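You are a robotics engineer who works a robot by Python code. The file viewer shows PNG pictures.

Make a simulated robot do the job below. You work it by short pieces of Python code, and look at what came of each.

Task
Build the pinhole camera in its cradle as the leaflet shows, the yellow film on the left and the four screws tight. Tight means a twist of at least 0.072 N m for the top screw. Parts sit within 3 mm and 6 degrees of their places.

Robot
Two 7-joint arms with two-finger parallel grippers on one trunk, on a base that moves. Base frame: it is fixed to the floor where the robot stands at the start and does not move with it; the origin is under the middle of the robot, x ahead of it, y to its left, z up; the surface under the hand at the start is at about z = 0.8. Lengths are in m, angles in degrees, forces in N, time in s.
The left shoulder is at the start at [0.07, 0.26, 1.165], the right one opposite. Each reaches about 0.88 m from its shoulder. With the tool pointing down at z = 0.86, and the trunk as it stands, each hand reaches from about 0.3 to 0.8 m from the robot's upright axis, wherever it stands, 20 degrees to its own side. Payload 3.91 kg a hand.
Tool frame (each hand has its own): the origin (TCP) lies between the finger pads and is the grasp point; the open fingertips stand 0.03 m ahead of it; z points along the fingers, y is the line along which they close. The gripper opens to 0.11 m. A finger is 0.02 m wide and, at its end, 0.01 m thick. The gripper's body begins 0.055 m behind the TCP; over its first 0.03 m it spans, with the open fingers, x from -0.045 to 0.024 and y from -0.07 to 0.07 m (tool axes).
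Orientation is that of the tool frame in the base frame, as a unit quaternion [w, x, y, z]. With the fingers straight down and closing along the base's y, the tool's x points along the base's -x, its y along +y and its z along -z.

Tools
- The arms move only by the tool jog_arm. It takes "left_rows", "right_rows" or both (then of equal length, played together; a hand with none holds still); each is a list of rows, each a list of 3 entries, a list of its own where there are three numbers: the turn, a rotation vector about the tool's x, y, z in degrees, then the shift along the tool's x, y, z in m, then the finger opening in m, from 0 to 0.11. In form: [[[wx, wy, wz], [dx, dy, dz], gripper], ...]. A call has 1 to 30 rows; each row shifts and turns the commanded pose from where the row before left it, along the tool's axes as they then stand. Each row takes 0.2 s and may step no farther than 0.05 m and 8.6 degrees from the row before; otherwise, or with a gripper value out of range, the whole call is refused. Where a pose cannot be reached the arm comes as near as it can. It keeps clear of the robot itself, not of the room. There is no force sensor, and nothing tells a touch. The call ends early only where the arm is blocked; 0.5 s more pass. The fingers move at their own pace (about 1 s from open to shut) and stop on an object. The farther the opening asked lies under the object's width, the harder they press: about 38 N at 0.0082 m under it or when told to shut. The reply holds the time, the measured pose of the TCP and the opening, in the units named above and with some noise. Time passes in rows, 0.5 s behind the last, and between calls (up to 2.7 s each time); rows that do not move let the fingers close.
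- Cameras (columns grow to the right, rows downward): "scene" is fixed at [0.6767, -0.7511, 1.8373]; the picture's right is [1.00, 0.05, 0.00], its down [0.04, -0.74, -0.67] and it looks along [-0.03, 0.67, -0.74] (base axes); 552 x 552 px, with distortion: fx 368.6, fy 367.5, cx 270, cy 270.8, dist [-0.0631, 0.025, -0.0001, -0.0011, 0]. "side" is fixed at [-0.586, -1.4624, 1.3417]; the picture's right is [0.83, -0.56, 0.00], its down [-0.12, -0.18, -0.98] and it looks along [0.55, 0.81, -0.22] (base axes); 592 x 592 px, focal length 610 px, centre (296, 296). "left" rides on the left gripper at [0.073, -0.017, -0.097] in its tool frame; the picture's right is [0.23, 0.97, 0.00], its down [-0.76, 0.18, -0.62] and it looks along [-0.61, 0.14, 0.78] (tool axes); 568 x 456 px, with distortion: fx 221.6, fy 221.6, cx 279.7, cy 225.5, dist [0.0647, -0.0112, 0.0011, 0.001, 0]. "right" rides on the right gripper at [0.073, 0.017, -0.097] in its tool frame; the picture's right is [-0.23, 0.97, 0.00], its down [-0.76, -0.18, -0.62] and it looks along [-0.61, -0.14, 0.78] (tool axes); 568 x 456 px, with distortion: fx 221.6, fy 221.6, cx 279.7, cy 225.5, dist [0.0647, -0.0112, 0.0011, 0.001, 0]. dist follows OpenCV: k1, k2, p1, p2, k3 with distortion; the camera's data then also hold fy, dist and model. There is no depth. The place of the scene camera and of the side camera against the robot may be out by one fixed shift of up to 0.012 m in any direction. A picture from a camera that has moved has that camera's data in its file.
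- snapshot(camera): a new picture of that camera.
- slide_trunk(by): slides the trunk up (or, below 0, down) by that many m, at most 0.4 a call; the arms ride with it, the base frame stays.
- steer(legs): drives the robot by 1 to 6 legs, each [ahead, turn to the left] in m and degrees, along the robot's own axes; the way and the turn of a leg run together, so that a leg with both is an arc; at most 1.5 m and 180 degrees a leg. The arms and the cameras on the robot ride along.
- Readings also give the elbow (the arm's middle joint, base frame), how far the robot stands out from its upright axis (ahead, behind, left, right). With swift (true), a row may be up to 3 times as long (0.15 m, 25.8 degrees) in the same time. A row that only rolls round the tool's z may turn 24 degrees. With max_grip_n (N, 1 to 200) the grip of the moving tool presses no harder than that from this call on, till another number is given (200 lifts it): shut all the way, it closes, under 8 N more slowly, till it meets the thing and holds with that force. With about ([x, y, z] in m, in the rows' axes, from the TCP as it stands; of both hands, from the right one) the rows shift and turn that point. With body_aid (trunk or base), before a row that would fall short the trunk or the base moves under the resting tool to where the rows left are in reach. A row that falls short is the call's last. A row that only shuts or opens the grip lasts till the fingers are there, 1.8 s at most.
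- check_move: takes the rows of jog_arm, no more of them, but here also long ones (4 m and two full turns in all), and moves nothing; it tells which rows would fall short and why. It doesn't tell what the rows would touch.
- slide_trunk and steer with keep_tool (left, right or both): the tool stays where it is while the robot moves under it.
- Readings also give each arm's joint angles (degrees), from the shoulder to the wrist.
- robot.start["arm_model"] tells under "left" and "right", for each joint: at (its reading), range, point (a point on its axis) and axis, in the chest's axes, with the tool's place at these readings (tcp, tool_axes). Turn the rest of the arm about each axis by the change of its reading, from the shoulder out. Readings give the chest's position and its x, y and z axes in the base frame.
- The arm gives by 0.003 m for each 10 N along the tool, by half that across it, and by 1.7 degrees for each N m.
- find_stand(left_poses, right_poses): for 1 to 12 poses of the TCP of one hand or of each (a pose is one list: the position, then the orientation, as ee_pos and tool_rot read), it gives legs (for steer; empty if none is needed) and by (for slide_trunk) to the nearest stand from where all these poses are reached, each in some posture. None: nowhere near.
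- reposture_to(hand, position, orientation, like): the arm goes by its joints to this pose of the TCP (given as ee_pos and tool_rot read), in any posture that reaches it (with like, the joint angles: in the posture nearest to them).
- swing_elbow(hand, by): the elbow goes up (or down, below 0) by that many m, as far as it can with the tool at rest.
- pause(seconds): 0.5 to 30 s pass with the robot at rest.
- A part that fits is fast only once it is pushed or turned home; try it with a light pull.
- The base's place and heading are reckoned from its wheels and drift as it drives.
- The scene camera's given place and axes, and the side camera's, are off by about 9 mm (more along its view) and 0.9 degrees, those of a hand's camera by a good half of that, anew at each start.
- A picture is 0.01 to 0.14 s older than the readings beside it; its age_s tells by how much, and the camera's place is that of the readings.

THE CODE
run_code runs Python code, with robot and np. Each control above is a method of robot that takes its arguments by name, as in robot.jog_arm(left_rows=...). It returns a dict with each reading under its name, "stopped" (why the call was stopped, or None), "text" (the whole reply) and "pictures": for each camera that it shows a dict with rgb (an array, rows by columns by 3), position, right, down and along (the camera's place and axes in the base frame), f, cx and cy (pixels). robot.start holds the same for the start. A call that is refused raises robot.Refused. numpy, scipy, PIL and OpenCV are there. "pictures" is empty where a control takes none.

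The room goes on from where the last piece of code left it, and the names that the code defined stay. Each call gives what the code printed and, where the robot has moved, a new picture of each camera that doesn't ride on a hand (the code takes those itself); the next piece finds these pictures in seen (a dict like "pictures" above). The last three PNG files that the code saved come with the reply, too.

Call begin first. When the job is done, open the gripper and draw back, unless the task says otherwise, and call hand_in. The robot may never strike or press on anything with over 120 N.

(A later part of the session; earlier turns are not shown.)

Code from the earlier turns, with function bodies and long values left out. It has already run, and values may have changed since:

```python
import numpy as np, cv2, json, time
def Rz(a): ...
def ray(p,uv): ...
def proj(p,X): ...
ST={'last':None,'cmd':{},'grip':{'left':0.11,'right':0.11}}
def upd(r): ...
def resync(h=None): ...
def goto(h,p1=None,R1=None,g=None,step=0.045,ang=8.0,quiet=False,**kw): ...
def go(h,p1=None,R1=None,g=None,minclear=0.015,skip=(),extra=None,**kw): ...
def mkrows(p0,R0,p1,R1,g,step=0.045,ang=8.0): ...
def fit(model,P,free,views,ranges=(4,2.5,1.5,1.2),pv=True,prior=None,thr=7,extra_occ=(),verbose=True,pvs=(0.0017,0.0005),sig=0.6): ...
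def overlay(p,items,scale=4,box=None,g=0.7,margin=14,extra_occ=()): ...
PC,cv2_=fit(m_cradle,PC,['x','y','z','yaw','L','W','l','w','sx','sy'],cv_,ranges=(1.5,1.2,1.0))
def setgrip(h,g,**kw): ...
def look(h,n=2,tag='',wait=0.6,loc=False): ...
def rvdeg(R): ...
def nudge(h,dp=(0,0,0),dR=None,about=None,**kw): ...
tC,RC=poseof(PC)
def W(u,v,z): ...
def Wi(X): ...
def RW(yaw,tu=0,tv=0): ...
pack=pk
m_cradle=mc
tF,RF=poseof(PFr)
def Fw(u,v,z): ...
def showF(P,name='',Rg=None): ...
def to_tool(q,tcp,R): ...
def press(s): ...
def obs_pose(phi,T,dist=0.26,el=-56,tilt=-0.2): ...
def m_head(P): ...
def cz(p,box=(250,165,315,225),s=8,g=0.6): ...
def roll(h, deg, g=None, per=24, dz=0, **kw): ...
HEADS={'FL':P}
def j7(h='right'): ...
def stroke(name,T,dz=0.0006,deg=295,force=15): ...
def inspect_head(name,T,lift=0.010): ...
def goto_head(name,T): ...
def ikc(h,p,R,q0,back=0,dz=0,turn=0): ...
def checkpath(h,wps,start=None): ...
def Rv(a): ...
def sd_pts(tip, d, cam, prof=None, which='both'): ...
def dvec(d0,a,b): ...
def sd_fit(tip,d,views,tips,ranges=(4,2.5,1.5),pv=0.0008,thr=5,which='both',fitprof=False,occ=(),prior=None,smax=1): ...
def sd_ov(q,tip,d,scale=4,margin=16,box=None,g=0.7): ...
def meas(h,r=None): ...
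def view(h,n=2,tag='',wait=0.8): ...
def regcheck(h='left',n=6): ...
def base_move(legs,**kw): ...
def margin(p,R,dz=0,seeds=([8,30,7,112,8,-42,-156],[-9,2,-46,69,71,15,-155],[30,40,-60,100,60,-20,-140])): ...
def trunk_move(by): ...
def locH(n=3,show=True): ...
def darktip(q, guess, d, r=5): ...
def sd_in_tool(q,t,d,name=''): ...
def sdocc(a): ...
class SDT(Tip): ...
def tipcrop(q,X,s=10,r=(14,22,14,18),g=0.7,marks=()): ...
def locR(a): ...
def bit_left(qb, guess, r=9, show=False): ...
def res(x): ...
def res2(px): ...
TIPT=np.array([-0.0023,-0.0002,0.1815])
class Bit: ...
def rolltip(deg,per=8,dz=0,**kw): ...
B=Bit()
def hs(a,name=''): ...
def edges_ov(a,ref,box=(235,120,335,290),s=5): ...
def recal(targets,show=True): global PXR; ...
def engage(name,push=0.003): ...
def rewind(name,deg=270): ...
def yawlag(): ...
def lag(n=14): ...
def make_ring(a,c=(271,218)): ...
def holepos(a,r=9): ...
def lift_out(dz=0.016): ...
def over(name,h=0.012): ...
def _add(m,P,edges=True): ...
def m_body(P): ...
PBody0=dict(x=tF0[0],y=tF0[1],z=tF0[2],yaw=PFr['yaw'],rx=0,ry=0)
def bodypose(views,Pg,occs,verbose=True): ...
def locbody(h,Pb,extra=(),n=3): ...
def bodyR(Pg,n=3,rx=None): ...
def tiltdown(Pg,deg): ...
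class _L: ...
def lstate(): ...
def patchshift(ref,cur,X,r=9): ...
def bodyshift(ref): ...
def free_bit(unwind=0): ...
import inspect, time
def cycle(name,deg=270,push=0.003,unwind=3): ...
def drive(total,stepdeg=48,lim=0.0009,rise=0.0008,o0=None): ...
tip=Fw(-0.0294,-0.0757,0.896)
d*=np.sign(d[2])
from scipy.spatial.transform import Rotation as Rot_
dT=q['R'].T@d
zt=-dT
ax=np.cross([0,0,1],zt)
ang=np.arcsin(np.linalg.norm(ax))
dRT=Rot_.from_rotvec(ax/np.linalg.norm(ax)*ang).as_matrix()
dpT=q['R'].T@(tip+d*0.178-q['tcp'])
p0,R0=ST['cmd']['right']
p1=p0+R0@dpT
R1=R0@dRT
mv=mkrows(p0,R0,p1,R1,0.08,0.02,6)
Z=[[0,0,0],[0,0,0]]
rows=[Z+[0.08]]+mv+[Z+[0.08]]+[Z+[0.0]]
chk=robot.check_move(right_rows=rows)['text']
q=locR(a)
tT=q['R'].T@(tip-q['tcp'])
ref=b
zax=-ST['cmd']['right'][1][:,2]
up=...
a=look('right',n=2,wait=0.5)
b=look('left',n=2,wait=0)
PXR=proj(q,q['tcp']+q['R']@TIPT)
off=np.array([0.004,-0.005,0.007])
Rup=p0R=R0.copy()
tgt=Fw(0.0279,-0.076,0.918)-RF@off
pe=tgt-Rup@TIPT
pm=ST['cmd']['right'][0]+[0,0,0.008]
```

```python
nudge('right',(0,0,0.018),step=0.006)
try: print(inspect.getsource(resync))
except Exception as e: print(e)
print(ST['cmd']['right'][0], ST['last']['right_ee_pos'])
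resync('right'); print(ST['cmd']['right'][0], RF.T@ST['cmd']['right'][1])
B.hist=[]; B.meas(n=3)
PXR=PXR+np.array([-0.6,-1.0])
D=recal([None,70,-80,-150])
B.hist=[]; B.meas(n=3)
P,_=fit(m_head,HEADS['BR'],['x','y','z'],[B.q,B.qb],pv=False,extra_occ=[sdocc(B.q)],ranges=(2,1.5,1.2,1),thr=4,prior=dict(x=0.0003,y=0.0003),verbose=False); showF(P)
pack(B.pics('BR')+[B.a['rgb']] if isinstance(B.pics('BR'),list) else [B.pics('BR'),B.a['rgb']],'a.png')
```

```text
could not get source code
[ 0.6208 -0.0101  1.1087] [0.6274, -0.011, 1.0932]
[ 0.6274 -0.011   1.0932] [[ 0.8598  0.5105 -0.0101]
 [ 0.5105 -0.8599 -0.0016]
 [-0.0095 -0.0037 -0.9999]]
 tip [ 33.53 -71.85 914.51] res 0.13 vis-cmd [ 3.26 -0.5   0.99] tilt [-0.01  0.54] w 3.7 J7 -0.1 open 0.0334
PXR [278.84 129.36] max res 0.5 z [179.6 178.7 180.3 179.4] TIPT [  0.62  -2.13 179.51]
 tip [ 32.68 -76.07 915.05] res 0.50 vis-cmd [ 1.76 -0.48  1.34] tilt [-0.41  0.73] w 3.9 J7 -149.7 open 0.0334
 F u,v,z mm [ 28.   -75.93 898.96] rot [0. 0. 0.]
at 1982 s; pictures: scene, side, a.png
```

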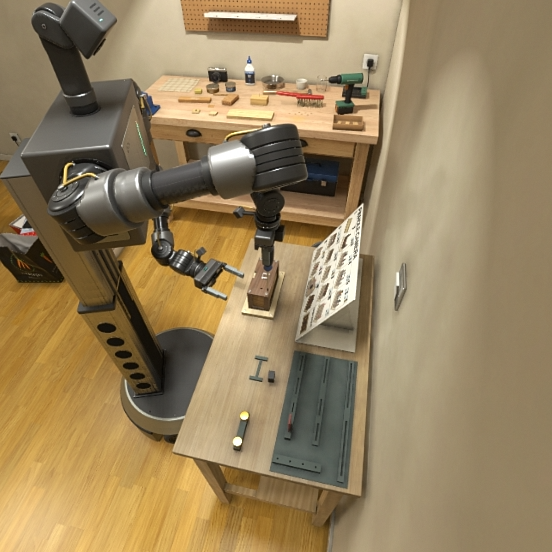

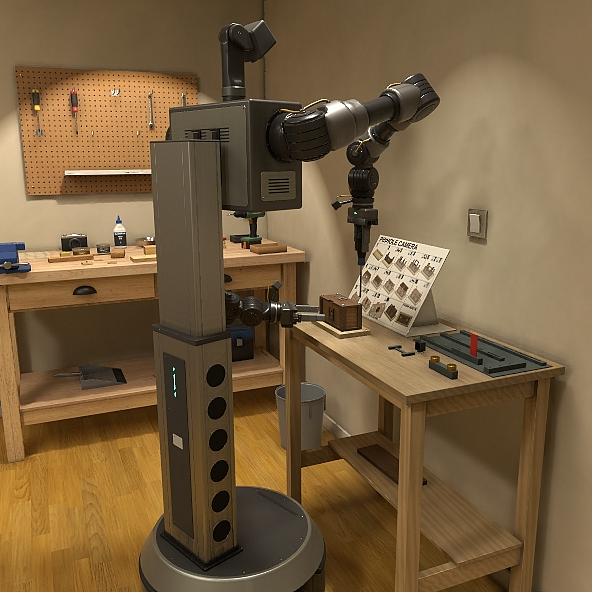

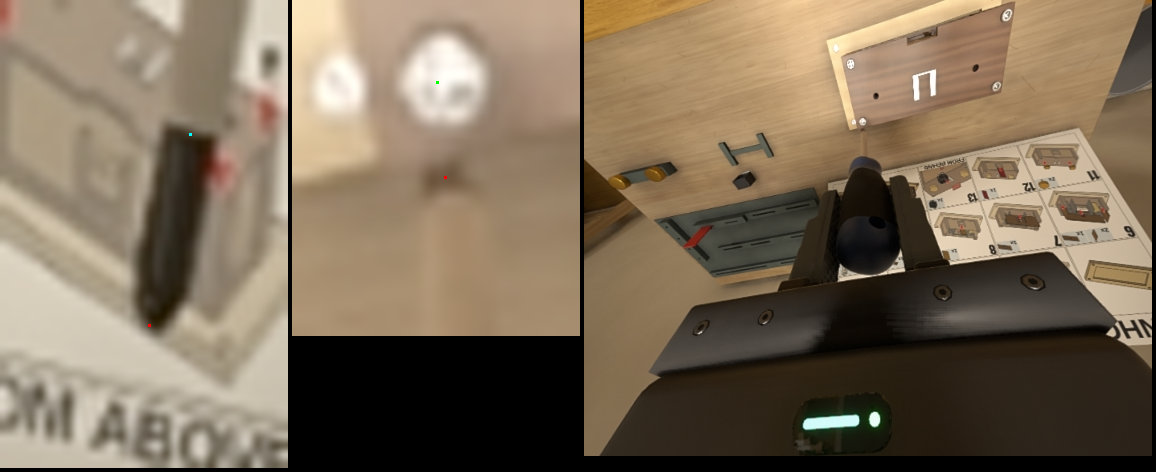

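```python
import cv2
def holepx(a,g=(293,222)):
    im=cv2.GaussianBlur(a['rgb'].astype(np.float32),(0,0),0.8); x0,y0=int(g[0])-16,int(g[1])-10
    w=im[y0:y0+21,x0:x0+27]; Rr,G,Bb=w[...,0],w[...,1],w[...,2]
    s=(Bb-Rr)/(Bb+Rr+12)
    s=cv2.GaussianBlur(s,(0,0),2.0); L=cv2.GaussianBlur(Rr,(0,0),2.2)
    j=np.unravel_index(np.argmin(L),L.shape); m=np.clip(np.percentile(L,14)-L,0,None)
    yy,xx=np.mgrid[:L.shape[0],:L.shape[1]]; m=m*((yy-j[0])**2+(xx-j[1])**2<49)
    return np.array([x0+(m*xx).sum()/m.sum(),y0+(m*yy).sum()/m.sum()])
print([holepx(q_).round(1) for q_,_,_ in D])
HEADS['BR']=P
over('BR'); B.meas()
ok=engage('BR',0.002); print(ok,j7())
pack([cz(q_,(250,195,320,260),5) for q_,_,_ in D]+B.pics('BR'),'a.png')
```

```text
[array([293.5, 221.7]), array([293.3, 221.7]), array([293.4, 221.7]), array([293.5, 221.5])]
 tip [ 27.87 -76.21 906.82] res 0.44 vis-cmd [ 1.63 -0.76  0.82] tilt [-0.35  0.68] w 3.9 J7 -149.1 open 0.0334
 tip [ 28.84 -75.   900.45] res 0.45 vis-cmd [2.48 0.18 0.31] tilt [-0.44  0.79] w 3.9 J7 -149.6 open 0.0334
 tip [ 28.24 -76.32 901.09] res 0.51 vis-cmd [ 2.29 -0.68  0.69] tilt [-0.41  0.74] w 3.9 J7 -149.5 open 0.0334
 tip [ 28.24 -76.29 901.12] res 0.45 vis-cmd [ 2.37 -0.78  0.77] tilt [-0.41  0.73] w 3.9 J7 -149.5 open 0.0334
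 tip [ 28.25 -76.26 901.06] res 0.45 vis-cmd [ 2.63 -0.76  0.69] tilt [-0.41  0.74] w 3.9 J7 -149.5 open 0.0334
 tip [ 28.25 -76.27 901.1 ] res 0.45 vis-cmd [ 2.68 -1.08  0.86] tilt [-0.41  0.73] w 3.9 J7 -149.5 open 0.0334
 tip [ 28.23 -76.28 901.09] res 0.45 vis-cmd [ 2.79 -1.22  0.91] tilt [-0.42  0.73] w 3.9 J7 -149.5 open 0.0334
 tip [ 28.   -76.   898.25] res 0.44 vis-cmd [ 2.7  -1.08  1.61] tilt [-0.45  0.52] w 4.0 J7 -149.2 open 0.0334
   press 0.79
 tip [ 28.24 -76.04 896.79] res 0.37 vis-cmd [ 2.94 -1.13  3.65] tilt [-0.42  0.18] w 4.0 J7 -149.2 open 0.0334
   press 2.83
True -149.2
at 1991 s; pictures: scene, side, a.png
```

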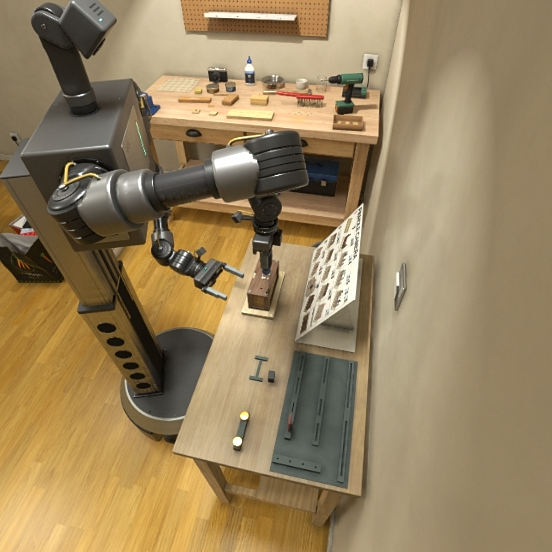

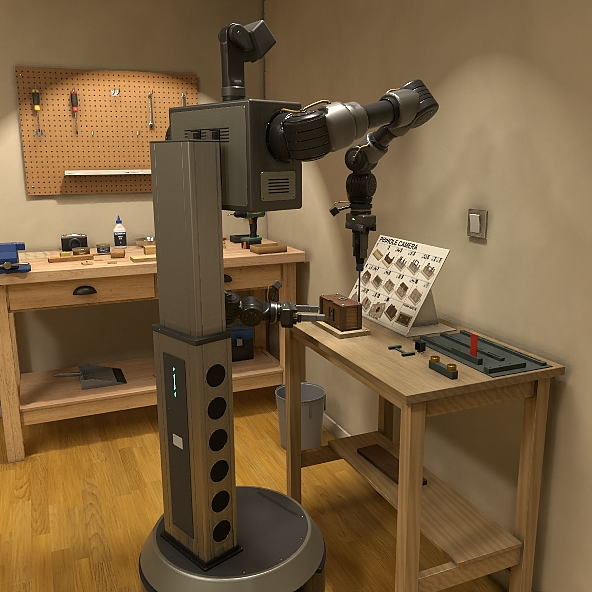

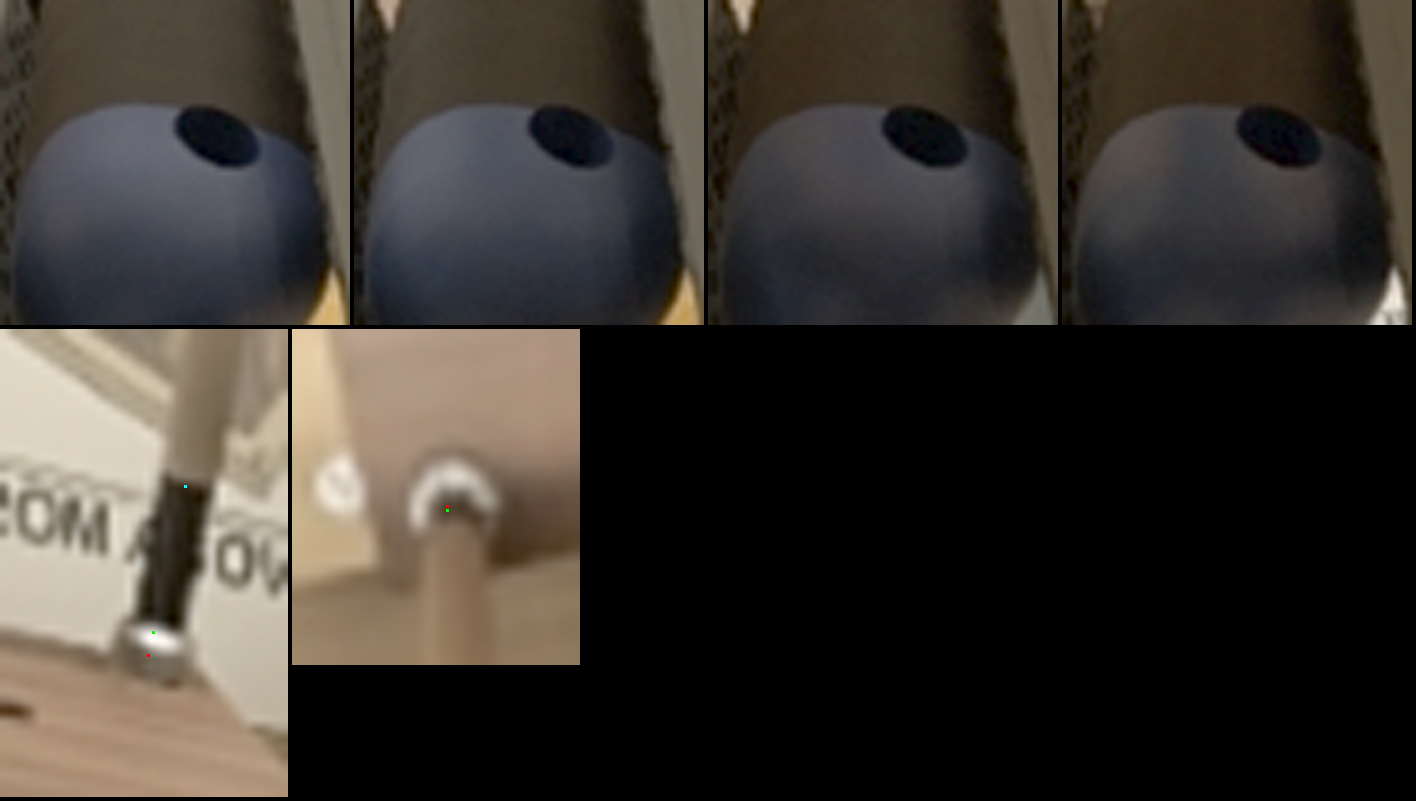

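```python
def drive2(total,stepdeg,lim=3.0,rise=0.0009):
    done=0; zs=[B.e[2]]; h0=holepx(B.a,B.hp); B.hp=h0
    while done<total-1 and j7()<168-stepdeg:
        rolltip(stepdeg,dz=0.0008*stepdeg/360); done+=stepdeg; B.meas(show=False); o=ST['last']['right_opening']; h=holepx(B.a,B.hp); B.hp=h
        print('turned %d J7 %.0f tip %s res %.1f press %.2f open %.1f hole %s'%(done,j7(),(B.e*1000).round(2),B.res,press(B)*1000,o*1000,(h-h0).round(1)))
        if abs(h[0]-h0[0])>lim or abs(h[1]-h0[1])>2*lim: print('HANDLE MOVES IN THE FINGERS'); return done,'slip'
        if B.e[2]>np.median(zs[-3:])+rise: print('BIT RODE UP'); return done,'cam'
        zs.append(B.e[2])
    return done,None
B.hp=np.array([293.4,221.7])
setgrip('right',0.0,max_grip_n=10); B.meas(); a0=B.a
r=drive2(312,24); print(r)
pack([cz(a0,(230,120,340,290),4),cz(B.a,(230,120,340,290),4)],'a.png')
```

```text
tip [ 27.97 -76.   896.79] res 0.34 vis-cmd [ 2.67 -1.09  3.65] tilt [-0.57  0.54] w 4.0 J7 -149.5 open 0.0335
turned 24 J7 -126 tip [ 27.28 -75.71 896.75] res 0.5 press 2.85 open 33.5 hole [ 0.6 -0. ]
turned 48 J7 -102 tip [ 26.82 -75.27 896.76] res 0.5 press 2.91 open 33.4 hole [ 0.1 -0.1]
turned 72 J7 -79 tip [ 26.94 -75.41 896.81] res 0.6 press 3.01 open 33.4 hole [-0.4 -0.2]
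turned 96 J7 -55 tip [ 27.27 -75.33 896.55] res 0.9 press 2.80 open 33.4 hole [-0.  -0.1]
turned 120 J7 -31 tip [ 27.46 -75.57 896.46] res 0.7 press 2.77 open 33.4 hole [0.1 0.2]
turned 144 J7 -8 tip [ 27.62 -75.42 896.33] res 0.6 press 2.69 open 33.4 hole [0.1 0.1]
turned 168 J7 16 tip [ 27.6  -75.42 896.37] res 0.8 press 2.78 open 33.4 hole [0.1 0.3]
turned 192 J7 40 tip [ 27.31 -75.64 896.27] res 1.2 press 2.74 open 33.4 hole [-0.2  0.4]
turned 216 J7 64 tip [ 27.38 -75.2  896.47] res 0.9 press 3.00 open 33.4 hole [-0.   0.6]
turned 240 J7 88 tip [ 27.21 -75.25 896.37] res 0.5 press 2.95 open 33.4 hole [-0.2  0.5]
turned 264 J7 112 tip [ 28.43 -75.65 896.26] res 0.8 press 2.88 open 33.4 hole [0.4 0.6]
turned 288 J7 135 tip [ 28.85 -75.97 896.13] res 0.9 press 2.81 open 33.4 hole [0.1 0.4]
turned 312 J7 160 tip [ 28.56 -76.01 896.  ] res 0.3 press 2.73 open 33.4 hole [1.4 1.4]
(312, None)
at 2013 s; pictures: scene, side, a.png
```

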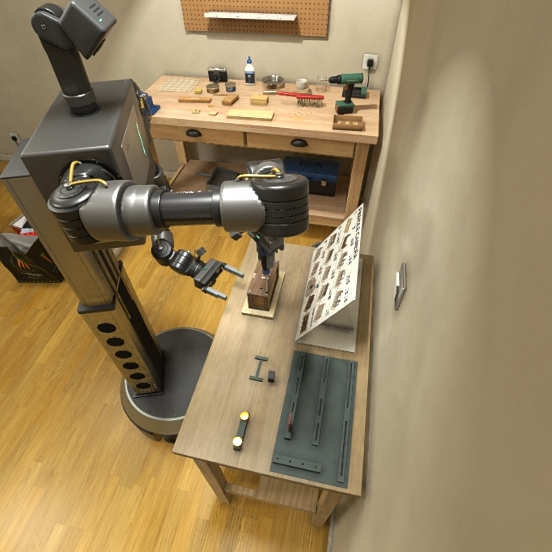

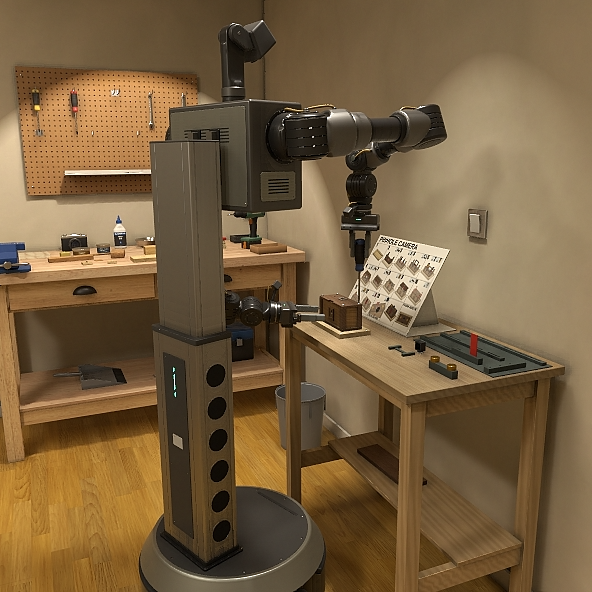

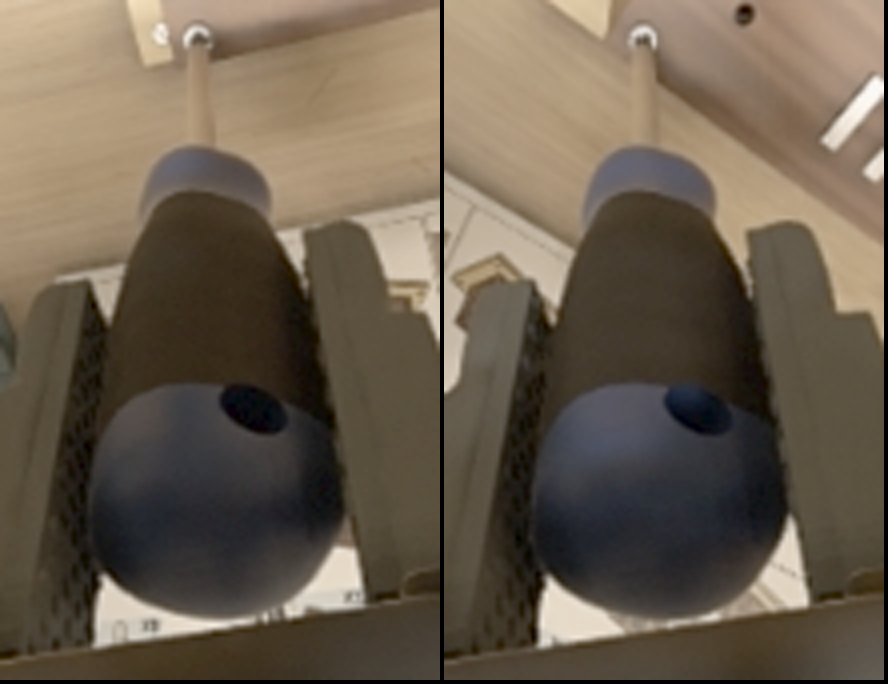

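```python
ok=cycle('BR',270,push=0.002,unwind=2); print(ok,j7())
if ok:
    setgrip('right',0.0,max_grip_n=9); B.meas(); a0=B.a; B.hp=np.array([293.4,221.7])
    r=drive2(120,24); print(r)
    if r[1] is None: r=drive2(150,10); print(r)
    pack([cz(a0,(230,120,340,290),4),cz(B.a,(230,120,340,290),4)],'a.png')
```

```text
tip [ 28.64 -76.07 896.01] res 0.37 vis-cmd [ 3.35 -1.16  3.57] tilt [-0.45  0.48] w 3.0 J7 158.2 open 0.0334
   body shift px [[0.2, 0.0], [0.5, 0.0], [0.8, 0.0]]
   body shift px [[1.0, 0.0], [0.2, 0.0], [1.0, 0.0]]
   body shift px [[1.2, 0.0], [0.2, 0.0], [1.0, 0.0]]
   body shift px [[1.2, 0.0], [0.2, 0.0], [1.2, 0.0]]
 tip [ 28.25 -75.6  907.36] res 0.35 vis-cmd [ 2.96 -0.69  1.67] tilt [-0.21  0.66] w 2.8 J7 -107.4 open 0.0333
 F u,v,z mm [ 28.14 -75.91 898.65] rot [0. 0. 0.]
 tip [ 27.4  -76.4  907.73] res 0.33 vis-cmd [ 2.36 -1.16  1.73] tilt [-0.31  0.58] w 2.8 J7 -107.1 open 0.0333
 tip [ 28.64 -76.32 900.54] res 0.34 vis-cmd [ 3.   -1.55  1.32] tilt [-0.35  0.57] w 2.9 J7 -107.7 open 0.0333
 tip [ 27.58 -75.5  901.41] res 0.35 vis-cmd [ 2.27 -0.92  1.98] tilt [-0.28  0.62] w 2.9 J7 -107.5 open 0.0333
 tip [ 27.53 -75.4  901.41] res 0.30 vis-cmd [ 2.08 -0.67  2.13] tilt [-0.29  0.62] w 2.9 J7 -107.5 open 0.0333
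 tip [ 27.54 -75.42 901.37] res 0.30 vis-cmd [ 1.99 -0.53  2.22] tilt [-0.29  0.62] w 2.9 J7 -107.5 open 0.0333
 tip [ 28.85 -76.2  900.87] res 0.35 vis-cmd [ 2.96 -0.97  2.02] tilt [-0.26  0.67] w 2.9 J7 -107.8 open 0.0333
 tip [ 28.12 -76.51 900.38] res 0.34 vis-cmd [ 2.47 -1.3   1.54] tilt [-0.39  0.62] w 2.7 J7 -107.6 open 0.0333
 tip [ 27.95 -75.23 898.05] res 0.28 vis-cmd [ 2.42 -0.24  2.52] tilt [-0.28  0.69] w 3.0 J7 -107.4 open 0.0333
   press 0.59
 tip [ 27.08 -75.65 896.3 ] res 0.32 vis-cmd [ 1.55 -0.65  4.27] tilt [-0.16  0.71] w 3.0 J7 -107.7 open 0.0333
   press 2.34
True -107.7
 tip [ 27.18 -75.64 896.33] res 0.23 vis-cmd [ 1.65 -0.65  4.29] tilt [-0.05  1.05] w 3.0 J7 -108.1 open 0.0336
turned 24 J7 -84 tip [ 27.23 -75.83 896.14] res 0.3 press 2.24 open 33.6 hole [-0.2  0. ]
turned 48 J7 -62 tip [ 27.11 -75.83 896.08] res 0.3 press 2.23 open 33.6 hole [-0.1  0.1]
turned 72 J7 -37 tip [ 27.29 -76.07 896.11] res 0.3 press 2.31 open 33.6 hole [0.2 0.3]
turned 96 J7 -14 tip [ 27.07 -75.71 896.1 ] res 0.2 press 2.35 open 33.6 hole [0.2 0.4]
turned 120 J7 10 tip [ 27.19 -75.67 895.96] res 0.5 press 2.27 open 33.6 hole [0.2 0.4]
(120, None)
turned 10 J7 20 tip [ 27.1  -75.58 896.11] res 0.6 press 2.44 open 33.6 hole [-0.1  0. ]
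turned 20 J7 30 tip [ 27.05 -75.61 896.02] res 0.6 press 2.37 open 33.6 hole [-0.3 -0. ]
turned 30 J7 40 tip [ 27.07 -75.72 896.14] res 0.8 press 2.51 open 33.6 hole [-0.4 -0.1]
turned 40 J7 50 tip [ 27.5  -75.81 896.08] res 0.9 press 2.47 open 33.6 hole [-0.2 -0. ]
turned 50 J7 59 tip [ 27.46 -75.69 896.12] res 0.6 press 2.54 open 33.6 hole [-0.3 -0.1]
turned 60 J7 70 tip [ 27.87 -75.86 896.03] res 0.4 press 2.47 open 33.6 hole [-0.3 -0.3]
turned 70 J7 80 tip [ 26.85 -75.68 896.06] res 0.1 press 2.53 open 33.6 hole [-0.4 -0.3]
turned 80 J7 90 tip [ 27.58 -75.79 896.01] res 0.3 press 2.50 open 33.5 hole [-0.7 -0.3]
turned 90 J7 100 tip [ 26.82 -75.51 896.14] res 0.3 press 2.65 open 33.4 hole [-0.9 -0. ]
turned 100 J7 110 tip [ 28.71 -76.07 895.91] res 0.4 press 2.45 open 33.8 hole [-1.9  0. ]
turned 110 J7 119 tip [ 28.4  -75.87 895.98] res 0.5 press 2.53 open 33.7 hole [-4.8  0.1]
HANDLE MOVES IN THE FINGERS
(110, 'slip')
at 2062 s; pictures: scene, side, a.png
```

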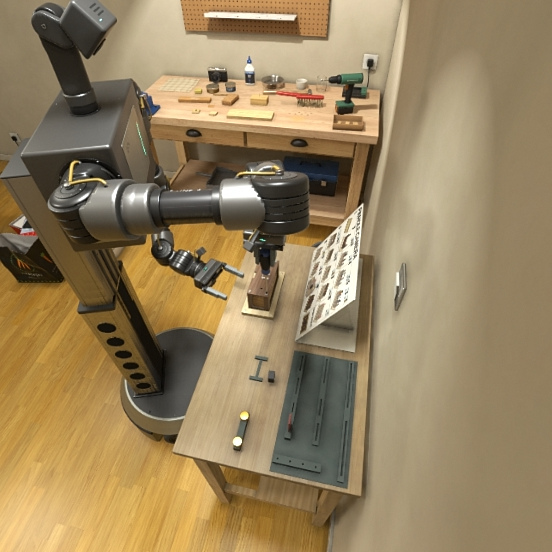

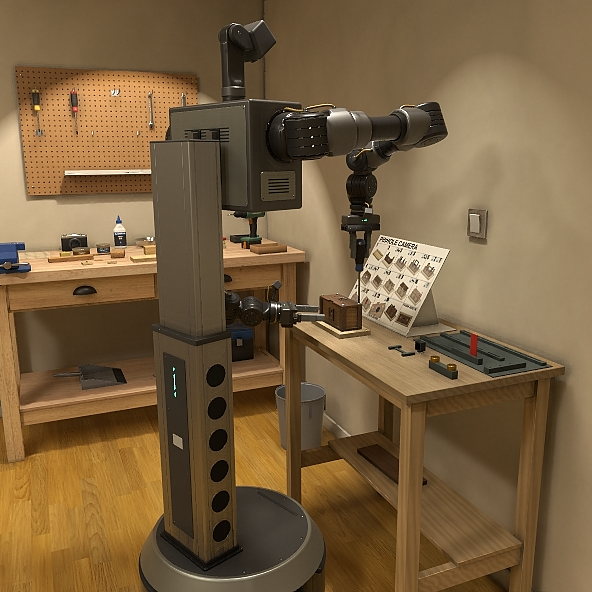

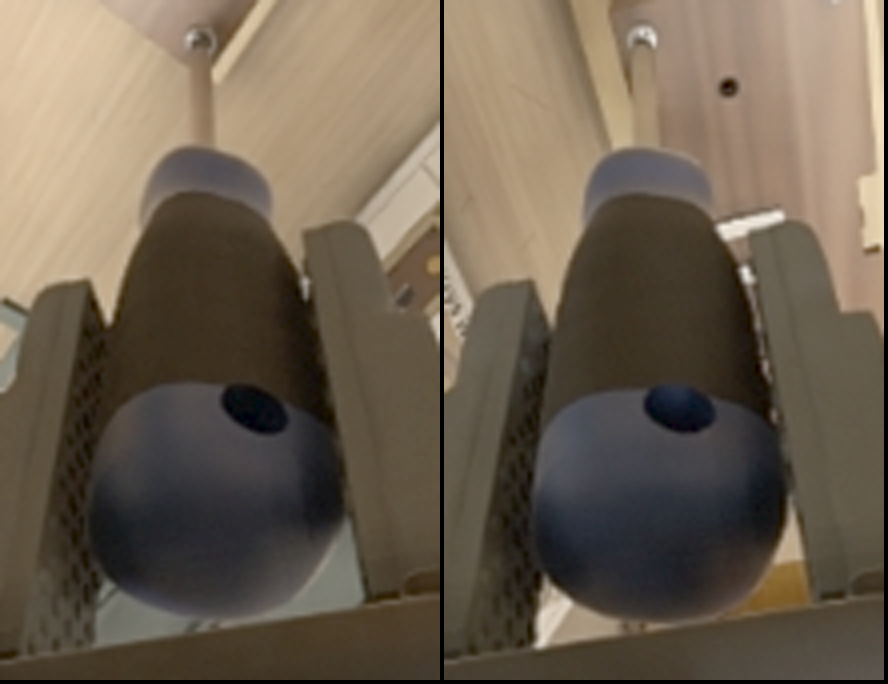

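```python
ok=free_bit(2); print(ok)
B.hist=[]; B.meas(n=3)
if ok:
    nudge('right',(0,0,0.012),step=0.006)
    a=look('right',n=3,wait=0.5); b=look('left',n=3,wait=0)
    Pb,qs=bodypose([b,a],PBody0,[[],[sdocc(a)]])
    pack([overlay(qs[0],[(m_body,Pb),(m_cradle,PC)],3),overlay(qs[1],[(m_body,Pb),(m_cradle,PC)],3),cz(a,(230,120,340,290),4)],'a.png'); print(holepx(a,B.hp))
```

```text
tip [ 28.45 -76.   895.88] res 0.45 vis-cmd [ 2.92 -1.    4.35] tilt [-0.05  0.57] w 4.1 J7 118.2 open 0.0337
   body shift px [[4.5, 1.0], [0.0, 0.0], [-0.5, 0.0]]
   body shift px [[4.8, 1.0], [0.0, 0.0], [-0.5, 0.0]]
   body shift px [[-0.5, 0.0], [0.0, 0.0], [-0.2, 0.0]]
   body shift px [[-0.8, 0.0], [0.0, 0.0], [-0.2, 0.0]]
True
 tip [ 27.92 -76.66 908.48] res 0.02 vis-cmd [ 2.4  -1.66  4.03] tilt [-0.35  0.82] w 4.1 J7 118.7 open 0.0337
fit n [933, 223] med px 0.198
  x=607.43(0.08)  y=66.08(0.04)  z=803.62(0.03)  yaw=-10.95(0.08)  rx=0.09(0.03)  ry=0.17(0.04)
body vs cradle [  0.05  -0.42 803.62] rot [ 0.09  0.16 -0.76]
   FL [-35.2  84.2 803.9]   BL [ 37.5  83.2 803.6]   FR [-37.4 -84.1 803.6]   BR [ 35.3 -85.  803.4]
[289.462 222.246]
at 2071 s; pictures: scene, side, a.png
```

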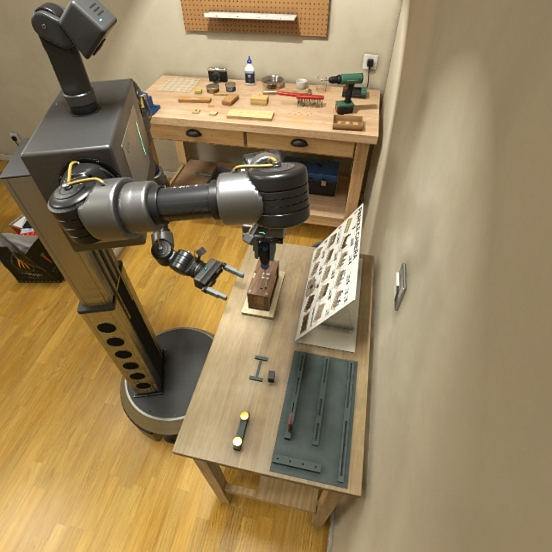

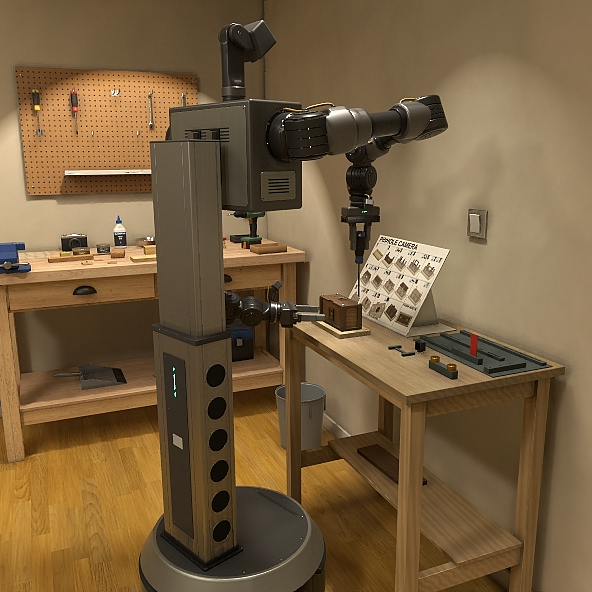

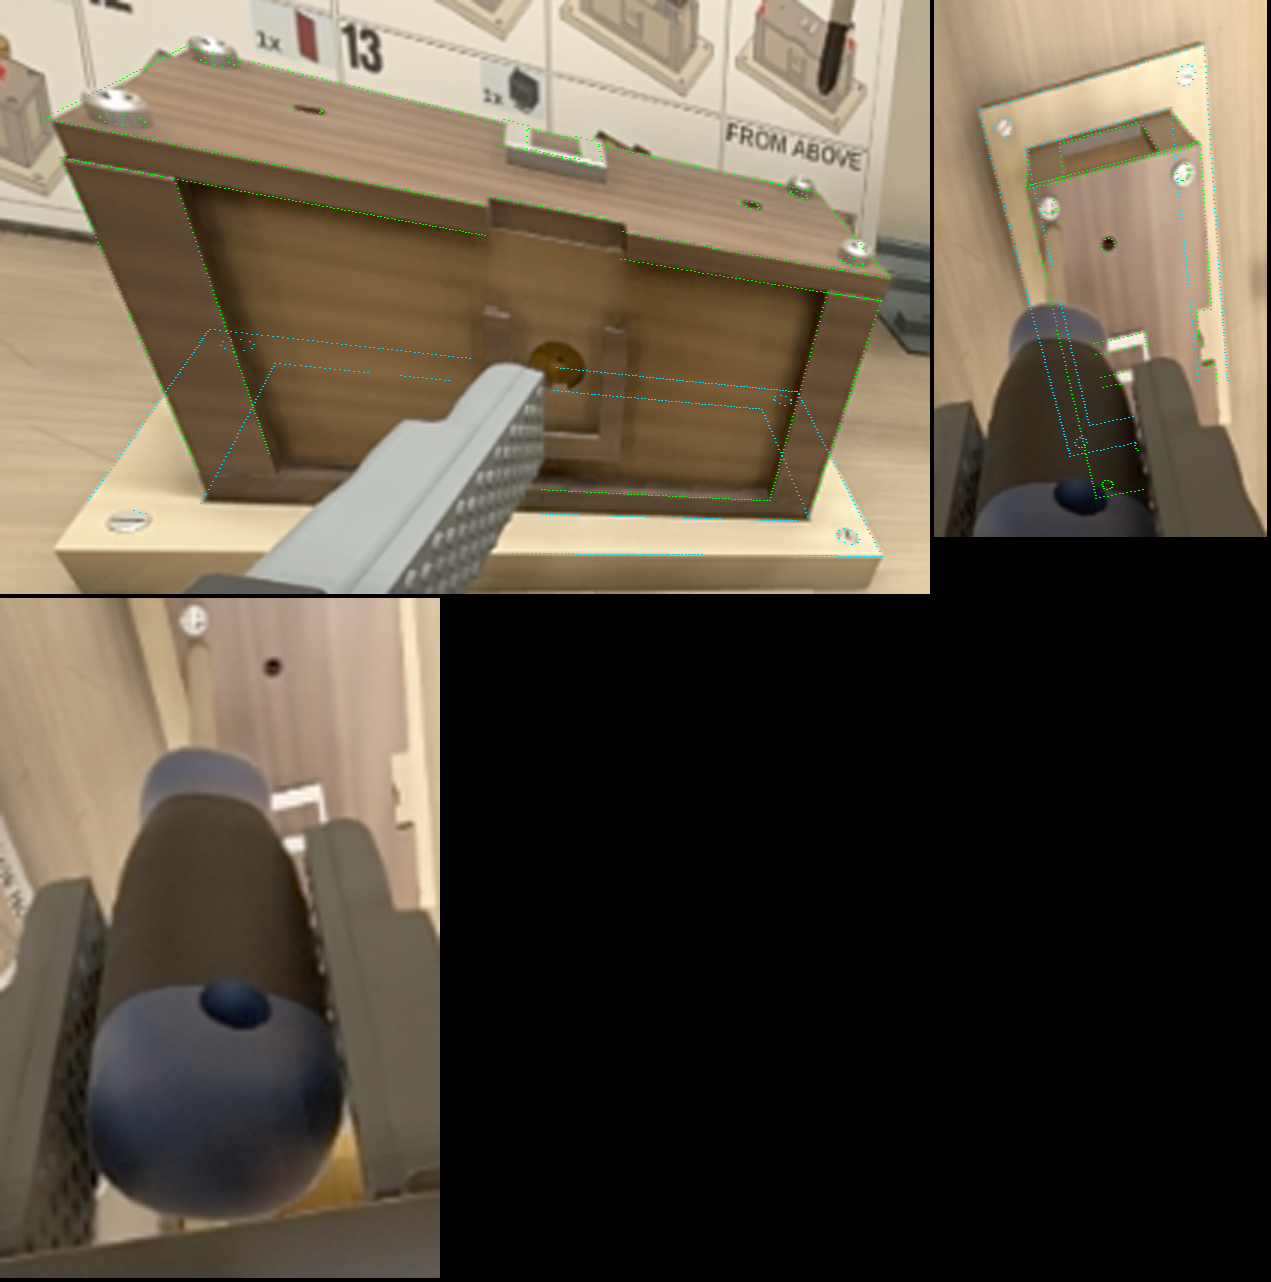

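```python
def psi_of(px,a,rad=0.0146):
    at=to_tool(a,a['tcp'],a['R']); dd=ray(at,px); o=at['position']
    A_=dd[:2]@dd[:2]; B_=2*o[:2]@dd[:2]; C_=o[:2]@o[:2]-rad**2; t=(-B_-np.sqrt(B_**2-4*A_*C_))/(2*A_); X=o+t*dd
    return np.degrees(np.arctan2(X[1],X[0])),(X*1000).round(1)
print('now',psi_of([289.5,222.2],a),'orig',psi_of([271,218],a))
print('RW(0)\n',RC.T@RW(0))
psi_up=psi_of([289.5,222.2],a)[0]+180-psi_of([271,218],a)[0]
phi=70; zl=RC@np.array([np.sin(np.radians(phi)),-np.cos(np.radians(phi)),0]); xl=np.array([0,0,1.]); RLh=np.c_[xl,np.cross(zl,xl),zl]
# right orientation such that the 'up' side faces -zl
best=min(np.arange(-180,180,1.),key=lambda y:np.linalg.norm(RW(y)@np.array([np.cos(np.radians(psi_up)),np.sin(np.radians(psi_up)),0])+zl))
print('psi_up',psi_up,'yaw',best,'cur x',RC.T@ST['cmd']['right'][1][:,0],'J7',j7())
HO=W(0.04,-0.14,0.87)
RRh=RW(best); pR=HO-RRh@TIPT
print(checkpath('right',[(ST['cmd']['right'][0],RW(130)),(pR+[0,0,0.05],RRh),(pR,RRh)]))
pL=HO+[0,0,0.132]-zl*0.022
print(checkpath('left',[(ST['cmd']['left'][0]+[0,0,0.13],ST['cmd']['left'][1]),(pL-zl*0.08,RLh),(pL,RLh)]))
print(ST['last']['left_joint angles'])
```

```text
now (np.float64(26.743961269461824), array([ 13. ,   6.6, -16.6])) orig (np.float64(-9.308562417872675), array([ 14.4,  -2.4, -12.2]))
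RW(0)
 [[-1. -0.  0.]
 [ 0.  1.  0.]
 [ 0.  0. -1.]]
psi_up 216.0525236873345 yaw -164.0 cur x [ 0.0071 -1.      0.0015] J7 119.5
every row is in reach
left hand would fall short: row 1 (row 1: joint 5, 7 at its end (1 is at the shoulder); short by 0.005 m and 0.0 degrees; another posture of the arm reaches the last pose; with body_aid the robot looks for a place from which the rows are in reach)
[1.6, 13.3, -88.7, 80.1, 53.4, 8.4, -160.3]
at 2071 s; pictures: scene, side
```

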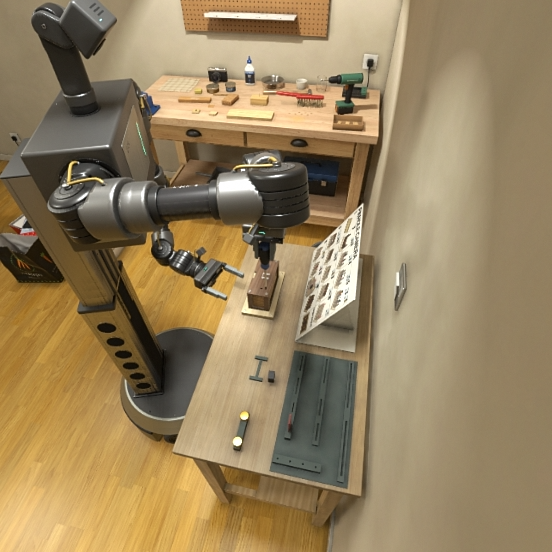

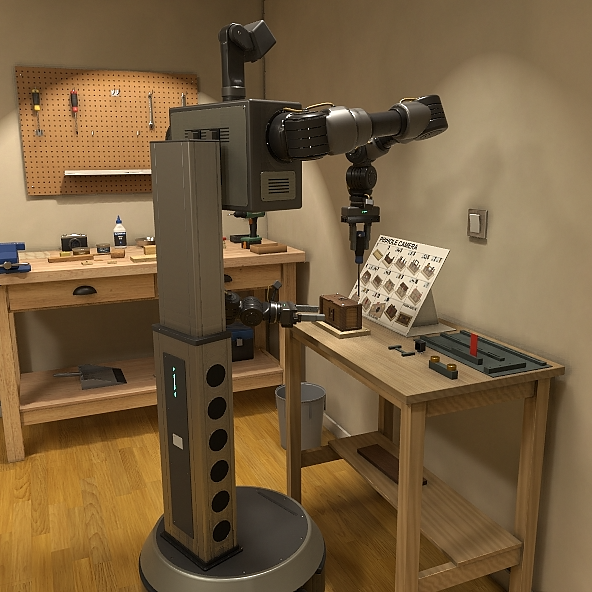

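```python
def handover(G,al,phi):
    eh=RC@np.array([np.sin(np.radians(phi)),-np.cos(np.radians(phi)),0]); Zv=np.array([0,0,1.]); sa,ca=np.sin(np.radians(al)),np.cos(np.radians(al))
    s=sa*eh+ca*Zv; zl=ca*eh-sa*Zv; RL=np.c_[s,np.cross(zl,s),zl]
    zr=-s; up=-zl; R_=np.c_[up,np.cross(zr,up),zr]@Rz(-psi_up)
    tipp=G-0.132*s; pR=tipp-R_@TIPT; pL=G-zl*0.022
    return dict(pR=pR,RR=R_,pL=pL,RL=RL,tip=tipp,s=s,zl=zl,G=G)
pl0,Rl0=ST['cmd']['left']; pr0,Rr0=ST['cmd']['right']
PUT=W(0.1015,-0.2333,0.8027)+0.132*(RC@np.array([-0.998,0.009,0.057]))
for G in [(0.0,-0.17,1.02),(0.04,-0.15,1.02)]:
  for al,phi in [(30,30),(40,10),(30,60)]:
    H=handover(W(*G),al,phi)
    c1=checkpath('right',[(pr0+[0,0,0.0],RW(150)),(H['pR'],H['RR'])])
    w1=obs_pose(52,Fw(0,0.04,0.895),0.26,-70)
    c2=checkpath('left',[w1,(H['pL']-H['zl']*0.1,H['RL']),(H['pL'],H['RL'])])
    print(G,al,phi,'tip',Wi(H['tip']).round(3),'\n   R:',c1[:170],'\n   L:',c2[:170])
```

```text
(0.0, -0.17, 1.02) 30 30 tip [-0.033 -0.113  0.906] 
   R: every row is in reach 
   L: every row is in reach
(0.0, -0.17, 1.02) 40 10 tip [-0.015 -0.086  0.919] 
   R: every row is in reach 
   L: left hand would fall short: row 4, 5 (row 4: the arm would meet the other arm; short by 0.005 m and 1.0 degrees; the last pose is in reach with the trunk moved by -0.45 m
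(0.0, -0.17, 1.02) 30 60 tip [-0.057 -0.137  0.906] 
   R: every row is in reach 
   L: left hand would fall short: row 4 (row 4: joint 5, 7 at its end (1 is at the shoulder); short by 0.05 m and 2.0 degrees; another posture of the arm reaches the last pose;
(0.04, -0.15, 1.02) 30 30 tip [ 0.007 -0.093  0.906] 
   R: every row is in reach 
   L: every row is in reach
(0.04, -0.15, 1.02) 40 10 tip [ 0.025 -0.066  0.919] 
   R: every row is in reach 
   L: left hand would fall short: row 4, 5 (row 4: the arm would meet the other arm; short by 0.003 m and 0.0 degrees; the last pose is in reach with the trunk moved by -0.45 m
(0.04, -0.15, 1.02) 30 60 tip [-0.017 -0.117  0.906] 
   R: every row is in reach 
   L: every row is in reach
at 2071 s; pictures: scene, side
```

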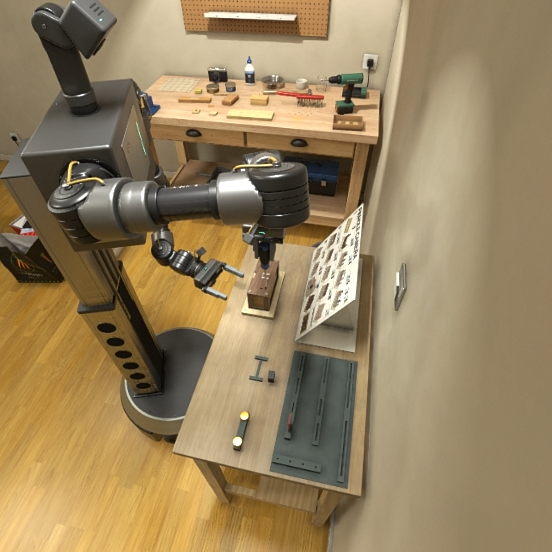

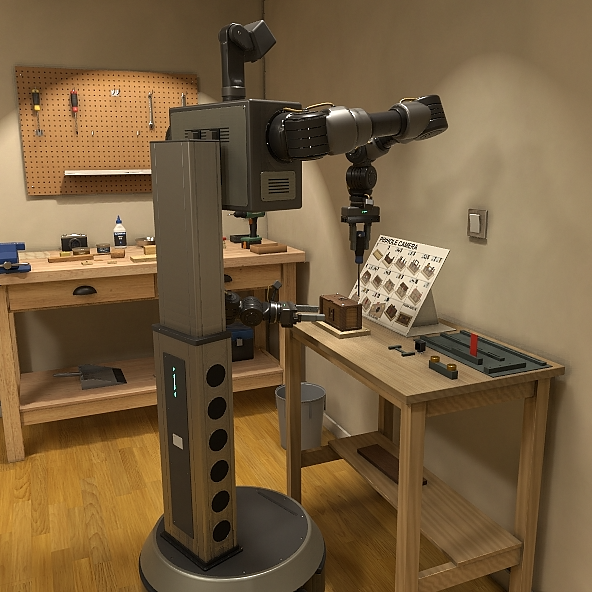

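```python
H=handover(W(0.04,-0.19,1.035),30,38)
print('tip',Wi(H['tip']).round(3),'right x',RC.T@H['RR'][:,0])
yw=min(np.arange(-180,180,1.),key=lambda y:np.linalg.norm(rvdeg(RW(y).T@H['RR']))); print('yaw',yw)
nudge('right',(0,0,0.02),step=0.01)
cur=min(np.arange(-180,180,1.),key=lambda y:np.linalg.norm(rvdeg(RW(y).T@ST['cmd']['right'][1]))); dy=(yw-cur)%360; print(cur,dy)
roll('right',-dy); print(j7(), rvdeg(ST['cmd']['right'][1].T@H['RR']))
c=checkpath('right',[(H['pR']+[0,0,0.01],H['RR']),(H['pR'],H['RR'])]); print(c)
assert 'every row' in c
go('right',H['pR']+[0,0,0.01],H['RR'],step=0.02,ang=4); go('right',H['pR'],H['RR'])
w1=obs_pose(62,Fw(0,0.0,0.93),0.26,-70); w2=(H['pL']-H['zl']*0.09,H['RL'])
c=checkpath('left',[w1,w2,(H['pL'],H['RL'])]); print(c)
assert 'every row' in c
go('left',*w1); go('left',*w2,g=0.06)
b=look('left',n=2,wait=0.5); a=look('right',n=2,wait=0)
pack([b['rgb'],a['rgb']],'a.png')
```

```text
tip [-0.001 -0.138  0.921] right x [ 0.8948 -0.1894 -0.4042]
yaw 164.0
90.0 74.0
46.8 [ 17.9668 -23.6768   0.2106]
every row is in reach
right t 2075.2 pos [ 0.623  -0.151   1.0881] err mm [ 0.3 -0.9  2.3] rot err [-0.18  0.12 -0.01] open 0.0337 J [96.0, 56.0, -116.0, 118.7, -49.3, 14.8, 8.7] stop None
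right t 2076.0 pos [ 0.6222 -0.1497  1.0782] err mm [-0.5  0.4  2.4] rot err [-0.32 -0.    0.12] open 0.0337 J [94.6, 55.6, -116.2, 118.1, -48.6, 13.8, 8.0] stop None
every row is in reach
left t 2078.0 pos [0.4805 0.1587 0.962 ] err mm [-0.4  0.8 -1.2] rot err [0.25 0.15 0.3 ] open 0.0996 J [15.0, 41.7, -91.7, 120.6, 34.9, -20.0, -161.0] stop None
left t 2079.6 pos [ 0.5686 -0.0436  1.0903] err mm [ 0.6 -1.8 -0.7] rot err [ 0.15 -0.16  0.19] open 0.0785 J [55.9, 13.0, -91.6, 117.4, -19.4, -43.5, -109.8] stop None
at 2080 s; pictures: scene, side, a.png
```

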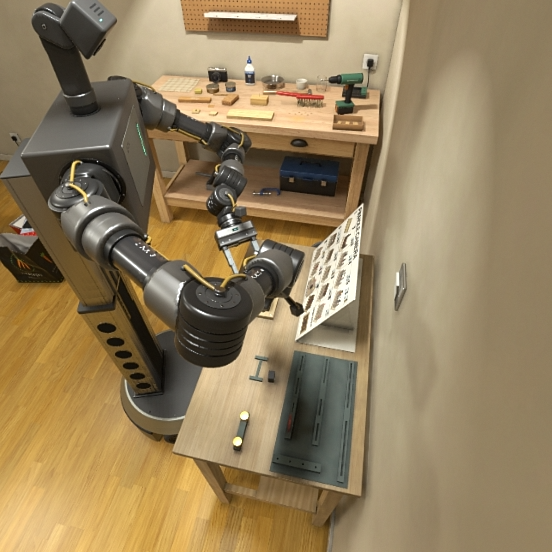

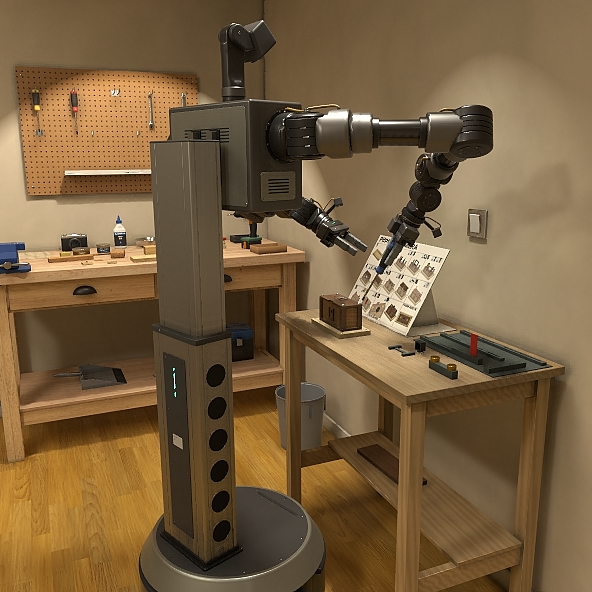

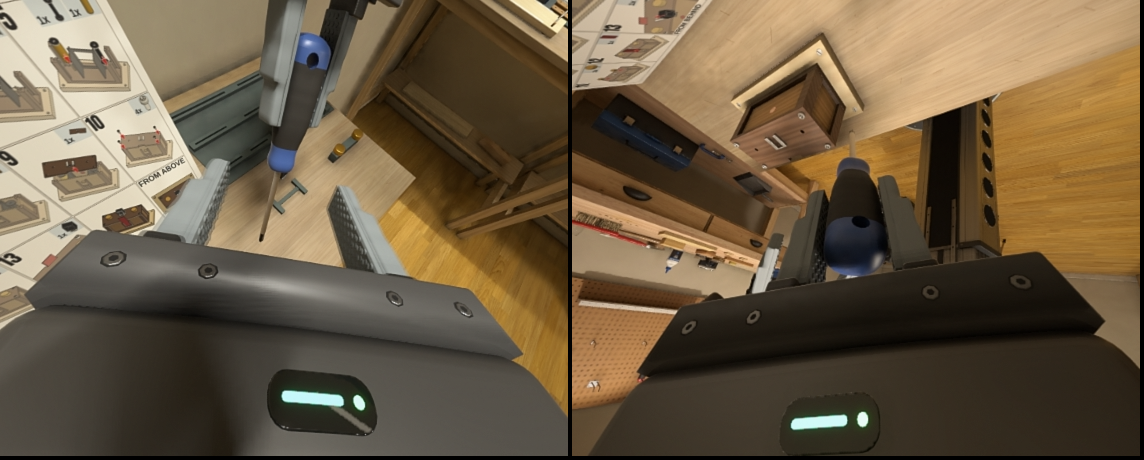

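```python
def markimg(p,pts,box,s=4,g=0.7):
    im=cz(p,box,s,g).copy()
    for X,c in pts:
        u=(proj(p,X)-box[:2]+0.5)*s; cv2.circle(im,(int(round(u[0])),int(round(u[1]))),3,c,-1)
    return im
def sdpts(a):
    tp=a['tcp']+a['R']@TIPT; ax=(a['tcp']+a['R']@np.array([0,0,0.0])-tp); ax/=np.linalg.norm(ax)
    return tp,ax
tp,ax=sdpts(a)
pts=[(tp+ax*L,(255,0,0)) for L in (0,0.05,0.1,0.132,0.208)]+[(a['tcp']+a['R']@np.array([x,y,0.03]),(0,255,0)) for x in(-0.01,0.01) for y in (-0.017,0.017)]
im0=markimg(b,pts,np.array([220,0,370,260]),3)
setgrip('left',0.06,max_grip_n=30)
go('left',H['pL']-H['zl']*0.035,H['RL'],step=0.02)
b=look('left',n=2,wait=0.5); a=look('right',n=2,wait=0); tp,ax=sdpts(a)
pts=[(tp+ax*L,(255,0,0)) for L in (0,0.05,0.1,0.132,0.208)]+[(a['tcp']+a['R']@np.array([x,y,0.03]),(0,255,0)) for x in(-0.01,0.01) for y in (-0.017,0.017)]
print('G in left tool',(b['R'].T@(tp+ax*0.132-b['tcp'])*1000).round(1), b['R'].T@ax)
pack([im0,markimg(b,pts,np.array([200,0,390,290]),3)],'a.png')
```

```text
left t 2082.7 pos [ 0.5908 -0.0848  1.0651] err mm [ 0.6 -0.9  1.6] rot err [ 0.16 -0.05  0.02] open 0.0603 J [53.8, 6.6, -92.2, 106.5, -16.4, -40.0, -114.1] stop None
G in left tool [-1.4  2.5 56.9] [ 1.      0.0083 -0.0017]
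at 2083 s; pictures: scene, side, a.png
```

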